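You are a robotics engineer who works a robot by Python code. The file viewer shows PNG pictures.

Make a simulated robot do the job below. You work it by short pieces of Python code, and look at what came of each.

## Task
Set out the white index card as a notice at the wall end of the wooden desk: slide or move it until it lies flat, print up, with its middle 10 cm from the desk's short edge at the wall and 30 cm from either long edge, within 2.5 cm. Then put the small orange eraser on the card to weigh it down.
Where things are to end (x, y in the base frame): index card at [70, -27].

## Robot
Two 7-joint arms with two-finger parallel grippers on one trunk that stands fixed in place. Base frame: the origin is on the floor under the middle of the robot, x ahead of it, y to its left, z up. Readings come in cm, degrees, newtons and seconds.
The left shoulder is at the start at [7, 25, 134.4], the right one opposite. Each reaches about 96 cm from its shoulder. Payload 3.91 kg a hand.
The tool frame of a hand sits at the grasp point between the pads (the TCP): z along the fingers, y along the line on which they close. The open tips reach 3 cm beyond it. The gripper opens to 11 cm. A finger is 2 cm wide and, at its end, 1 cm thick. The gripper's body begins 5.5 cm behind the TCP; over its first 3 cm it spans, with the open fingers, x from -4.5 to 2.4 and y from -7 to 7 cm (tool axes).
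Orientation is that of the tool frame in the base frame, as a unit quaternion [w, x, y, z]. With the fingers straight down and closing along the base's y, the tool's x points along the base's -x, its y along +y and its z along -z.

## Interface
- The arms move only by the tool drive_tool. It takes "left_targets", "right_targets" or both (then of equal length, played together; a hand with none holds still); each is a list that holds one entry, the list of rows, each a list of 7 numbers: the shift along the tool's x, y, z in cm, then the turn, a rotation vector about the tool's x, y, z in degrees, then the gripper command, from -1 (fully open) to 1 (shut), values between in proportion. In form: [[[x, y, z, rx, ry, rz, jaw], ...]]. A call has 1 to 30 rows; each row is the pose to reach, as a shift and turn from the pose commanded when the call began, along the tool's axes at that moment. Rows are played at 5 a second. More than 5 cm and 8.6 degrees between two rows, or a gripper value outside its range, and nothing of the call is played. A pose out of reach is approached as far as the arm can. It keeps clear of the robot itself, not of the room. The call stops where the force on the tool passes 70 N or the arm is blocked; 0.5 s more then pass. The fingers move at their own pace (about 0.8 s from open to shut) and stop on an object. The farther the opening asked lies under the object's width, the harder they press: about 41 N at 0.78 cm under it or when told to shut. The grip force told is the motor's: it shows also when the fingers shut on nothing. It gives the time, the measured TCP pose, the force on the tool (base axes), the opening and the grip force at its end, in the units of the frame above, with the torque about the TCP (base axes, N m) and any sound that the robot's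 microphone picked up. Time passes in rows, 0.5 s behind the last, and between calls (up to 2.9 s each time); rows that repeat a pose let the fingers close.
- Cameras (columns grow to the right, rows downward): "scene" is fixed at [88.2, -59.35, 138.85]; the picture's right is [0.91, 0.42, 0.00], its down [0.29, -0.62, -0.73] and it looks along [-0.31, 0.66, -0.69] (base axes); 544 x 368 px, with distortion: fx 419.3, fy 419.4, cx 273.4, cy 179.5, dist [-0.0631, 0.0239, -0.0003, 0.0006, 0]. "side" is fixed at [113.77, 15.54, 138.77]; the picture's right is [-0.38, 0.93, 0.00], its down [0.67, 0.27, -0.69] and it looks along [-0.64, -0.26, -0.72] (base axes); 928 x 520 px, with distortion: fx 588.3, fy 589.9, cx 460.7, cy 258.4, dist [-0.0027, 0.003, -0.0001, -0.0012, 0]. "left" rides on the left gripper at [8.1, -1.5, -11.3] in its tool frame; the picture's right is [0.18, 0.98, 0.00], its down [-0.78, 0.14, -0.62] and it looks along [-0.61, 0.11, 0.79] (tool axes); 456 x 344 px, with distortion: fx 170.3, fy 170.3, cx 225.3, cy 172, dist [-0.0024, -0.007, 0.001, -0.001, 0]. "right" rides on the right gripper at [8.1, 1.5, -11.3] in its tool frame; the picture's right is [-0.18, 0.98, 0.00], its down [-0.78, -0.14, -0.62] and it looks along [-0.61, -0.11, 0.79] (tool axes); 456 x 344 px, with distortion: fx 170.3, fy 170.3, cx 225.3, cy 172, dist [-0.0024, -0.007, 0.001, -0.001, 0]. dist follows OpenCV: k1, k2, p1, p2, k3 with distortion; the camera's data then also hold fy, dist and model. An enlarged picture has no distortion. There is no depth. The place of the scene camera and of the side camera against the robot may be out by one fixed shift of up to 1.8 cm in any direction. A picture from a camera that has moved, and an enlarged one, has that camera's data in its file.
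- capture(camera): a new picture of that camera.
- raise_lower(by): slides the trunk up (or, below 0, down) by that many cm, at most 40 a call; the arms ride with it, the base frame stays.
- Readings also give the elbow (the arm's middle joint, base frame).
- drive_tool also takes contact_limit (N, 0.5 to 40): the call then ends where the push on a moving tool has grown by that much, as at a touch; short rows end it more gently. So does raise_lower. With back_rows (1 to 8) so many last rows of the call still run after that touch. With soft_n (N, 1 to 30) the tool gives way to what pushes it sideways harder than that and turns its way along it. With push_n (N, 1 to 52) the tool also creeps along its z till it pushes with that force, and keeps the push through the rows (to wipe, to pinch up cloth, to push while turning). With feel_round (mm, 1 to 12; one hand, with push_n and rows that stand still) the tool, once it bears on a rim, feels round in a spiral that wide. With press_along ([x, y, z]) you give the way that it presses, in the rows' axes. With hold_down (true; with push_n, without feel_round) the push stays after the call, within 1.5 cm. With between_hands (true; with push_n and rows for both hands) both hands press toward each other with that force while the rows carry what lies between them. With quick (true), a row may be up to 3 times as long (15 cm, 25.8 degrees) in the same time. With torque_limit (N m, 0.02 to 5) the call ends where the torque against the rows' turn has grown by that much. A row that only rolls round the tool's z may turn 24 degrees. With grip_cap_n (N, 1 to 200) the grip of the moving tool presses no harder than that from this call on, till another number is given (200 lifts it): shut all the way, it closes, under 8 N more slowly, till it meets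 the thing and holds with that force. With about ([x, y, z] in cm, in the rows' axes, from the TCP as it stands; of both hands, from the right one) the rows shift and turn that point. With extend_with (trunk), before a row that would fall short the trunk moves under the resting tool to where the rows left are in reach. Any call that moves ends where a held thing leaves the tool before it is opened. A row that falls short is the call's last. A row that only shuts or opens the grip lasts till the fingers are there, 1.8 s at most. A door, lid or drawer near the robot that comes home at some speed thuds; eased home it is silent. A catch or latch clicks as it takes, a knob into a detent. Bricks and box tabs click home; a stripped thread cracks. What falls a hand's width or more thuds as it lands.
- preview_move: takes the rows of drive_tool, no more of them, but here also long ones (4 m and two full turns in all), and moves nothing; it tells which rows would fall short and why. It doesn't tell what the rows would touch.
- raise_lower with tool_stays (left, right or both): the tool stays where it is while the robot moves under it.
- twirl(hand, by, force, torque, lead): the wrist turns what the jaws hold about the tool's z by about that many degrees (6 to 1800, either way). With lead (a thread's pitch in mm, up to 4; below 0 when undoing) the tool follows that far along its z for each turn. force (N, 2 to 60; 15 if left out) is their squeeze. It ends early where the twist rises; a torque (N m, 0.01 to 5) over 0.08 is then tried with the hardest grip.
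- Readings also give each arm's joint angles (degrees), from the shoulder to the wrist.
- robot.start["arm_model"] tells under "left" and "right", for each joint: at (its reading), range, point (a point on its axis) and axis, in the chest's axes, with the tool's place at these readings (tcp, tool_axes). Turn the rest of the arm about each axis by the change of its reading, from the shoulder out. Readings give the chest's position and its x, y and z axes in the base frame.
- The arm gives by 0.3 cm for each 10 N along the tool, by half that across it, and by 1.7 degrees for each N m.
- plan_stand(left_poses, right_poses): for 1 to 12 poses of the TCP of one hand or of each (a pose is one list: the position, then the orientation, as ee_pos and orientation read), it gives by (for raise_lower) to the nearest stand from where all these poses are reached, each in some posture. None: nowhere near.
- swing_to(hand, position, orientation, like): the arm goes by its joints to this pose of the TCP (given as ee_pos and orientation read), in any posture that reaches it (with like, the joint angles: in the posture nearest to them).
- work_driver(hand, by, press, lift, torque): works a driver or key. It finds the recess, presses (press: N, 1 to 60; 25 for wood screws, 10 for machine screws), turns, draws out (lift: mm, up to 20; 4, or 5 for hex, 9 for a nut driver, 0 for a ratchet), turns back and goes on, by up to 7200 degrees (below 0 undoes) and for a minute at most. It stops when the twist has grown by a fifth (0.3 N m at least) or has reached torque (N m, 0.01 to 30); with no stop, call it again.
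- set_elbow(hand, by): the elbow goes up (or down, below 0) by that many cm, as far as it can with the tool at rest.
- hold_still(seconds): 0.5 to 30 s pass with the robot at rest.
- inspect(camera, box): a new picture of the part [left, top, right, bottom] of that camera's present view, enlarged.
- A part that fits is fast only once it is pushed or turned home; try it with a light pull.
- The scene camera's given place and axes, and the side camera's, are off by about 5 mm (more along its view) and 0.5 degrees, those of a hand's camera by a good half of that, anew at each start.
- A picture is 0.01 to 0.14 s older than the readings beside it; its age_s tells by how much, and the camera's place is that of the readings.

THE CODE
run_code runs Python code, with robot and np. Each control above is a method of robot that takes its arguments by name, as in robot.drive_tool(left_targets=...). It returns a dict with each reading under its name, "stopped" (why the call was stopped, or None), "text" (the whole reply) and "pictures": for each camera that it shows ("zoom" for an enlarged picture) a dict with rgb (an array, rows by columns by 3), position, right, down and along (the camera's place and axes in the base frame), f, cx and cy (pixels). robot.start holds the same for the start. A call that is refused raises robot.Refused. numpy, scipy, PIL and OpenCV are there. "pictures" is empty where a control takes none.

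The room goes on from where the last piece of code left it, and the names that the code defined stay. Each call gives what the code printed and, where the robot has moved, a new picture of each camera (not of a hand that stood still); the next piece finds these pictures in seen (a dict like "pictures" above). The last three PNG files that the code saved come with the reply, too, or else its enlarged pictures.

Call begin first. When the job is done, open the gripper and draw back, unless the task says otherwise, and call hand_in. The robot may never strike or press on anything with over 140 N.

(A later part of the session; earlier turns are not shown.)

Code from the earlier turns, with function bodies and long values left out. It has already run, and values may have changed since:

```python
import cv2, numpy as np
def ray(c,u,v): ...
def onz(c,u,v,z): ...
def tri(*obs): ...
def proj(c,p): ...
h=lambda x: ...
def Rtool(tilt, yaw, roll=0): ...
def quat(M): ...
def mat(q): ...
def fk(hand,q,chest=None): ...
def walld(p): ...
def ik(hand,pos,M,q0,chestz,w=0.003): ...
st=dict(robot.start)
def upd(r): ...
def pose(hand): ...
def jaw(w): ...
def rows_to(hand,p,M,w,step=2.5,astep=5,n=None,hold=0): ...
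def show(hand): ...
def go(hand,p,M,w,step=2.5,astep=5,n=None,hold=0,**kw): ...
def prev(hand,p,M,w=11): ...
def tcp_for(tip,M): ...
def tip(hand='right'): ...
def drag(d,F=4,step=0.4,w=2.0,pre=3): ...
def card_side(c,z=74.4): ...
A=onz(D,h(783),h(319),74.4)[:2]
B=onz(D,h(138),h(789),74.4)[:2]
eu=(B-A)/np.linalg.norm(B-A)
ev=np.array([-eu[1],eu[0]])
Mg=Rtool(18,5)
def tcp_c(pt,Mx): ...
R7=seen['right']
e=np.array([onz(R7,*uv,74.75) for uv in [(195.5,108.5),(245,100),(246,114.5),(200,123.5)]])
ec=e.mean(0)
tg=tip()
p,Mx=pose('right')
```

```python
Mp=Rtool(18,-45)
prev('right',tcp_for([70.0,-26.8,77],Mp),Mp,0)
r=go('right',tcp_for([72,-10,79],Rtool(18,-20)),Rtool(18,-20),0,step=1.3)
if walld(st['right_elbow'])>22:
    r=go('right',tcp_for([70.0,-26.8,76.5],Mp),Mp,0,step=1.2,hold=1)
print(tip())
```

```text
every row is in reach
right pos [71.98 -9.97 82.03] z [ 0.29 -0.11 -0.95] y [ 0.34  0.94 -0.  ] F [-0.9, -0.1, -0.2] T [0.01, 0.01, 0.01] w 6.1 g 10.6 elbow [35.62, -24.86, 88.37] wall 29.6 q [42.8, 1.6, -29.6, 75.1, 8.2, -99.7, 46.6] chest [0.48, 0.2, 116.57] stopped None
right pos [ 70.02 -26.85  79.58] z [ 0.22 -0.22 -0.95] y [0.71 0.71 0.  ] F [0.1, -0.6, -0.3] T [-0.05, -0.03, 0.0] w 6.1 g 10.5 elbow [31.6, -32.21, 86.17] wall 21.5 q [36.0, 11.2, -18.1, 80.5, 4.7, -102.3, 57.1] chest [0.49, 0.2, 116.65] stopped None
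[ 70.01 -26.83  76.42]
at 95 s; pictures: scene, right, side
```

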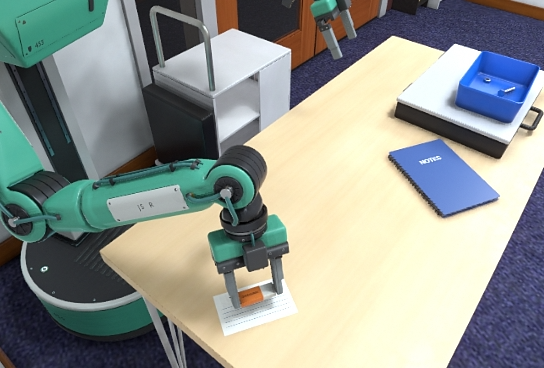

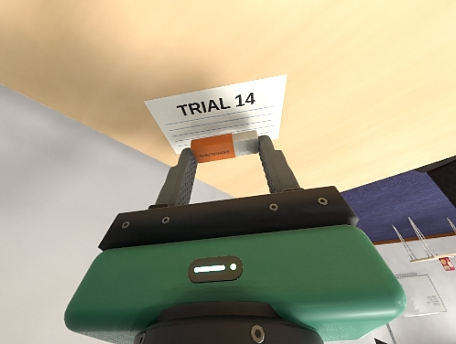

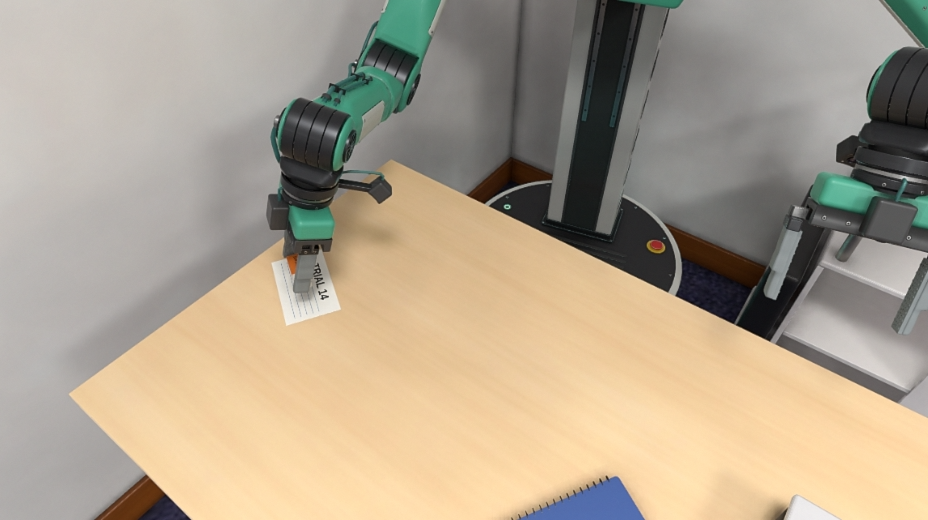

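```python
r=go('right',tcp_for([70.0,-26.8,74.6],Mp),Mp,0,step=0.4,contact_limit=3)
r=go('right',tcp_for([70.0,-26.8,73.55],Mp),Mp,0,step=0.08,contact_limit=2.5)
print(tip())
r=upd(robot.hold_still(seconds=0.6));show('right')
zz=robot.inspect(camera='scene',box=[200,260,315,345])
```

```text
right pos [ 69.97 -26.72  77.72] z [ 0.22 -0.22 -0.95] y [0.71 0.71 0.  ] F [0.1, 0.4, -0.1] T [0.01, -0.01, 0.03] w 6.1 g 10.6 elbow [31.46, -32.39, 85.54] wall 21.3 q [35.4, 11.5, -19.2, 78.9, 5.2, -99.9, 58.0] chest [0.49, 0.2, 116.67] stopped None
right pos [ 70.09 -26.84  76.98] z [ 0.22 -0.22 -0.95] y [0.71 0.71 0.  ] F [0.9, -0.1, 0.5] T [0.0, 0.02, -0.05] w 6.1 g 10.0 elbow [31.03, -32.45, 85.38] wall 21.1 q [35.0, 11.5, -19.2, 78.0, 5.0, -98.7, 58.1] chest [0.48, 0.2, 116.67] stopped stopped in row 13 (right hand): the force on the tool changed by as much as was asked; the commanded pose now lies on the row's line, as far along as the tool got
[ 70.08 -26.83  73.82]
right pos [ 70.09 -26.84  76.98] z [ 0.22 -0.22 -0.95] y [0.71 0.71 0.  ] F [0.4, -0.4, 0.2] T [-0.03, 0.01, 0.03] w 6.1 g 10.3 elbow [31.03, -32.45, 85.38] wall 21.1 q [35.0, 11.5, -19.2, 78.0, 5.0, -98.7, 58.1] chest [0.48, 0.2, 116.67] stopped None
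at 100 s; pictures: scene, right, side, 087_zoom.png
```

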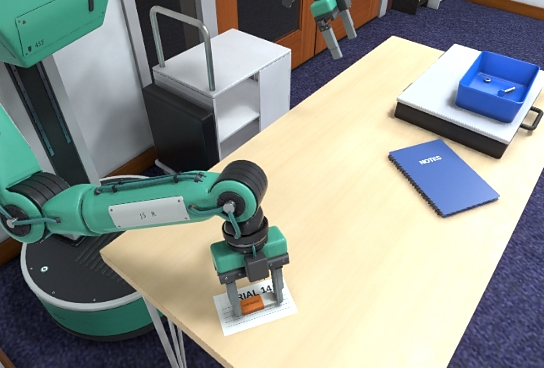

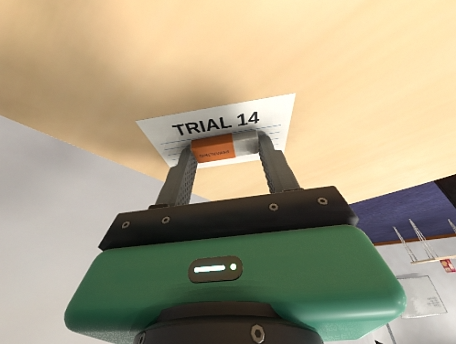

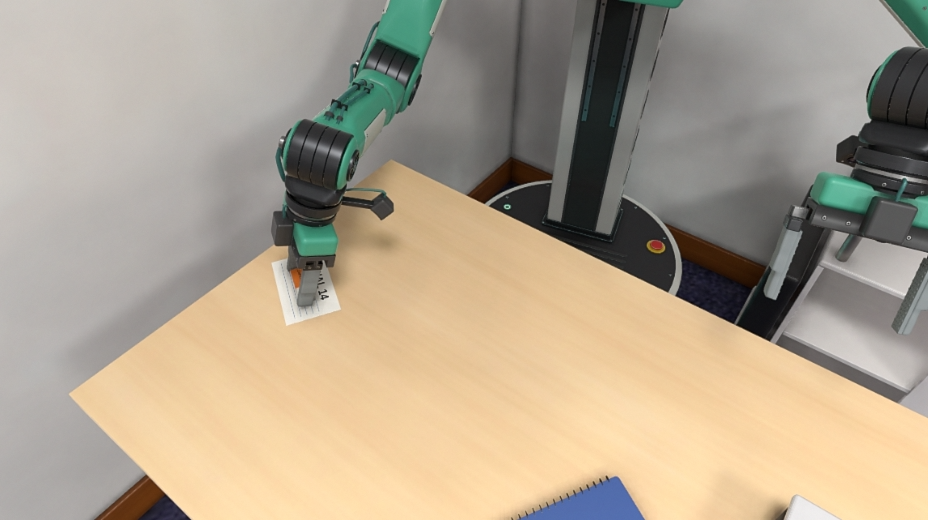

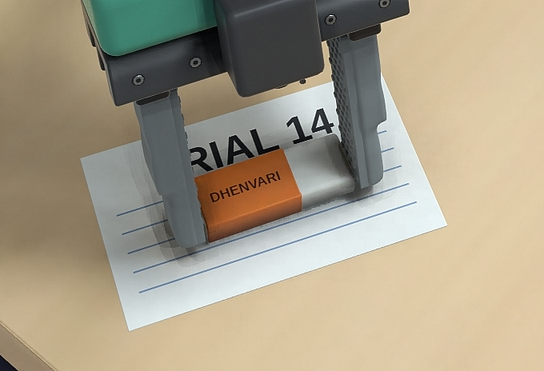

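```python
r=upd(robot.drive_tool(right_targets=[[[0,0,0,0,0,0,jaw(w)] for w in (6.0,6.6,7.2,7.8,8.2,8.2,8.2)]]));show('right')
if st['right_width']>7.5:
    p,Mx=pose('right')
    r=go('right',p+[0,0,6],Mp,8.2,step=0.6)
    r=go('right',[67,-10,92],Rtool(25,0),11,step=1.5,astep=4,hold=1)
```

```text
right pos [ 70.09 -26.81  77.01] z [ 0.22 -0.22 -0.95] y [ 0.7   0.71 -0.  ] F [-0.3, 0.4, 0.2] T [-0.02, -0.01, 0.01] w 8.24 g 0.1 elbow [31.5, -32.3, 85.2] wall 21.4 q [35.1, 11.5, -19.4, 77.9, 5.0, -98.9, 57.7] chest [0.48, 0.2, 116.67] stopped None
right pos [ 70.07 -26.94  82.97] z [ 0.22 -0.22 -0.95] y [0.71 0.71 0.  ] F [-0.2, 0.4, 0.0] T [0.01, 0.03, 0.0] w 8.24 g 0.1 elbow [32.67, -32.2, 87.25] wall 21.8 q [38.2, 11.7, -18.1, 82.6, 5.8, -106.4, 56.7] chest [0.48, 0.2, 116.67] stopped None
right pos [67.13 -9.88 91.92] z [ 0.42  0.   -0.91] y [0.01 1.   0.  ] F [0.0, 0.5, 0.4] T [-0.02, 0.03, 0.0] w 11.01 g 0.0 elbow [35.09, -29.37, 88.45] wall 25.1 q [42.2, 7.4, -30.9, 96.5, 15.7, -107.2, 33.5] chest [0.32, 0.11, 116.61] stopped None
at 108 s; pictures: scene, right, side
```

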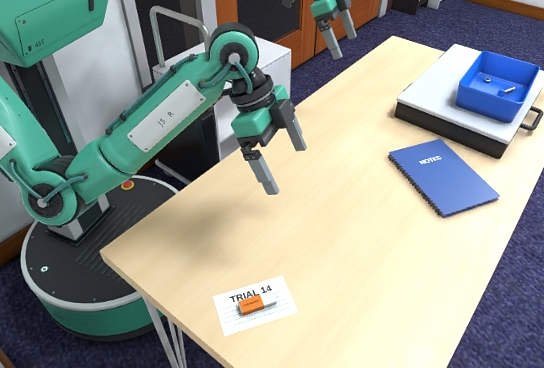

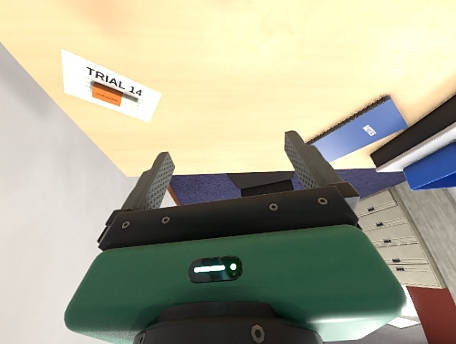

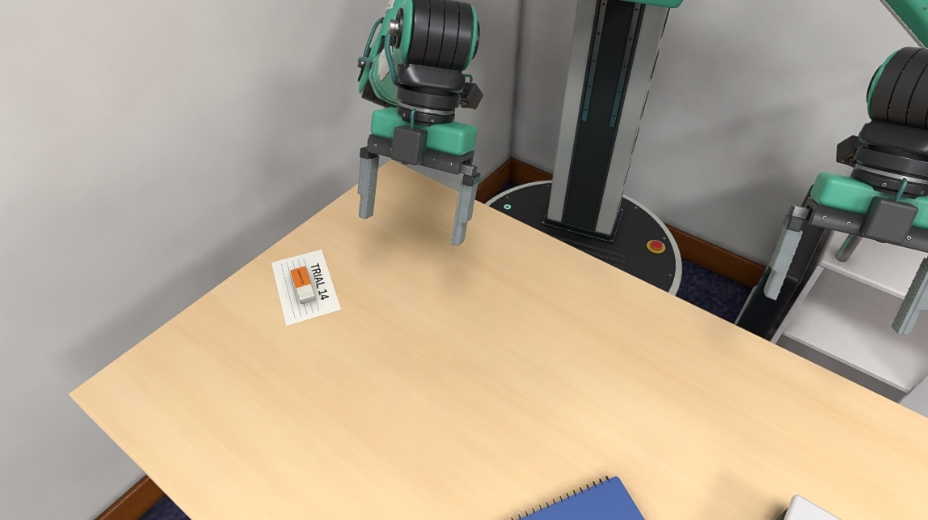

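```python
r=upd(robot.raise_lower(by=15));show('right');show('left')
zz=robot.inspect(camera='side',box=[230,240,390,330]);Zf=zz['pictures']['zoom']
im=Zf['rgb'].astype(int)
m=((im[...,2]>170)&(im[...,0]-im[...,2]<30)).astype(np.uint8)
n,lab,ss,_=cv2.connectedComponentsWithStats(m)
k=lab[int(proj(Zf,[75,-24.5,74.4])[1]),int(proj(Zf,[75,-24.5,74.4])[0])]
if k==0: k=1+np.argmax(ss[1:,4])
ys,xs=np.nonzero(lab==k);hull=cv2.convexHull(np.c_[xs,ys].astype(np.int32))[:,0]
W=np.array([onz(Zf,a,b,74.4)[:2] for a,b in hull],np.float32)
rc=cv2.minAreaRect(W);cc=np.array(rc[0]);print(rc,'long edge',(cc-A)@eu,'short edge',(cc-A)@ev,'desk width',np.linalg.norm(B-A))
```

```text
right pos [ 67.13  -9.92 106.88] z [ 0.42  0.   -0.91] y [0.01 1.   0.  ] F [0.9, -0.4, 0.6] T [0.02, -0.04, -0.01] w 11.01 g 0.2 elbow [35.16, -28.98, 103.09] wall 25.5 q [42.5, 7.5, -31.0, 96.7, 16.0, -107.5, 33.7] chest [0.61, 0.19, 131.37] stopped None
left pos [ 62.98  35.89 108.07] z [ 0.47 -0.   -0.88] y [0. 1. 0.] F [-0.3, -0.7, -0.8] T [0.01, 0.03, 0.02] w 11.01 g 0.1 elbow [25.02, 55.89, 113.0] wall 105.1 q [40.8, 52.2, -34.2, 108.6, 49.7, -87.3, 35.2] chest [0.61, 0.19, 131.37] stopped None
((70.02969360351562, -26.68338394165039), (12.693404197692871, 7.6120452880859375), 43.658172607421875) long edge 30.149466299250296 short edge 9.983755779554325 desk width 60.08527987147704
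at 110 s; pictures: scene, right, left, side, 094_zoom.png
```

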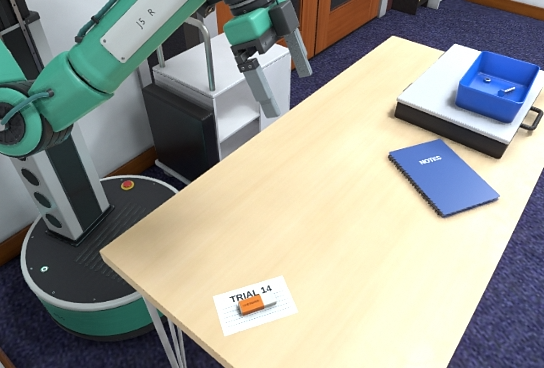

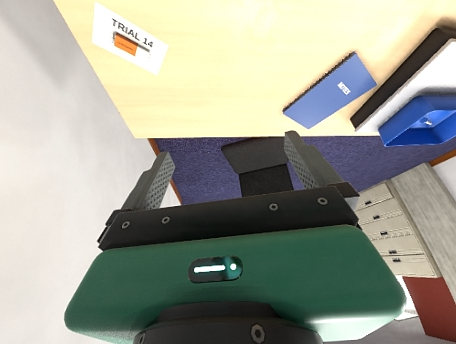

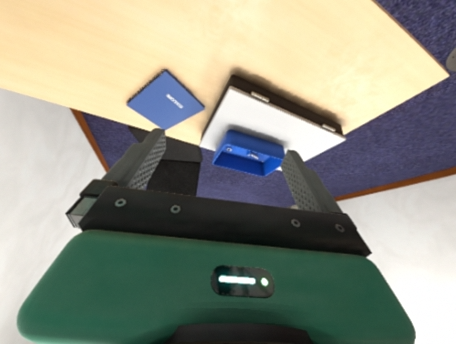

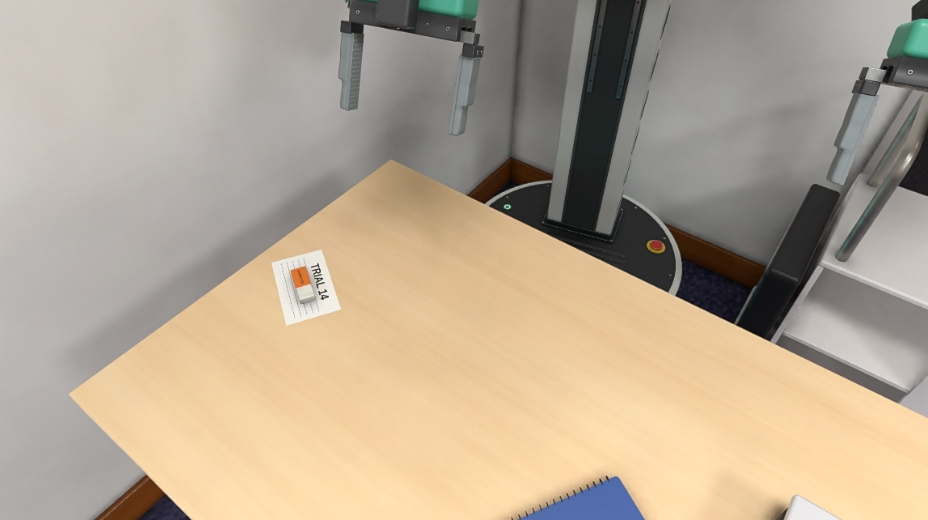

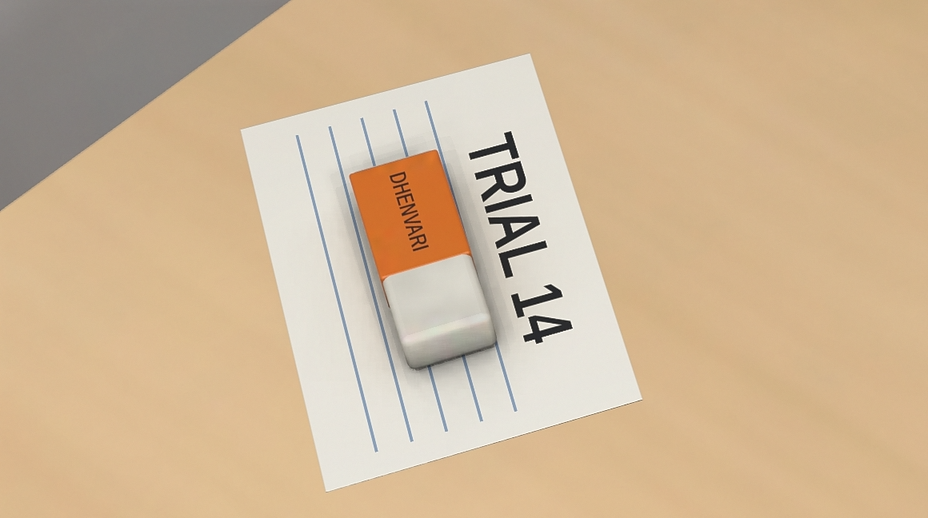

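Request:
hand_in()

```text
Handed in.
```

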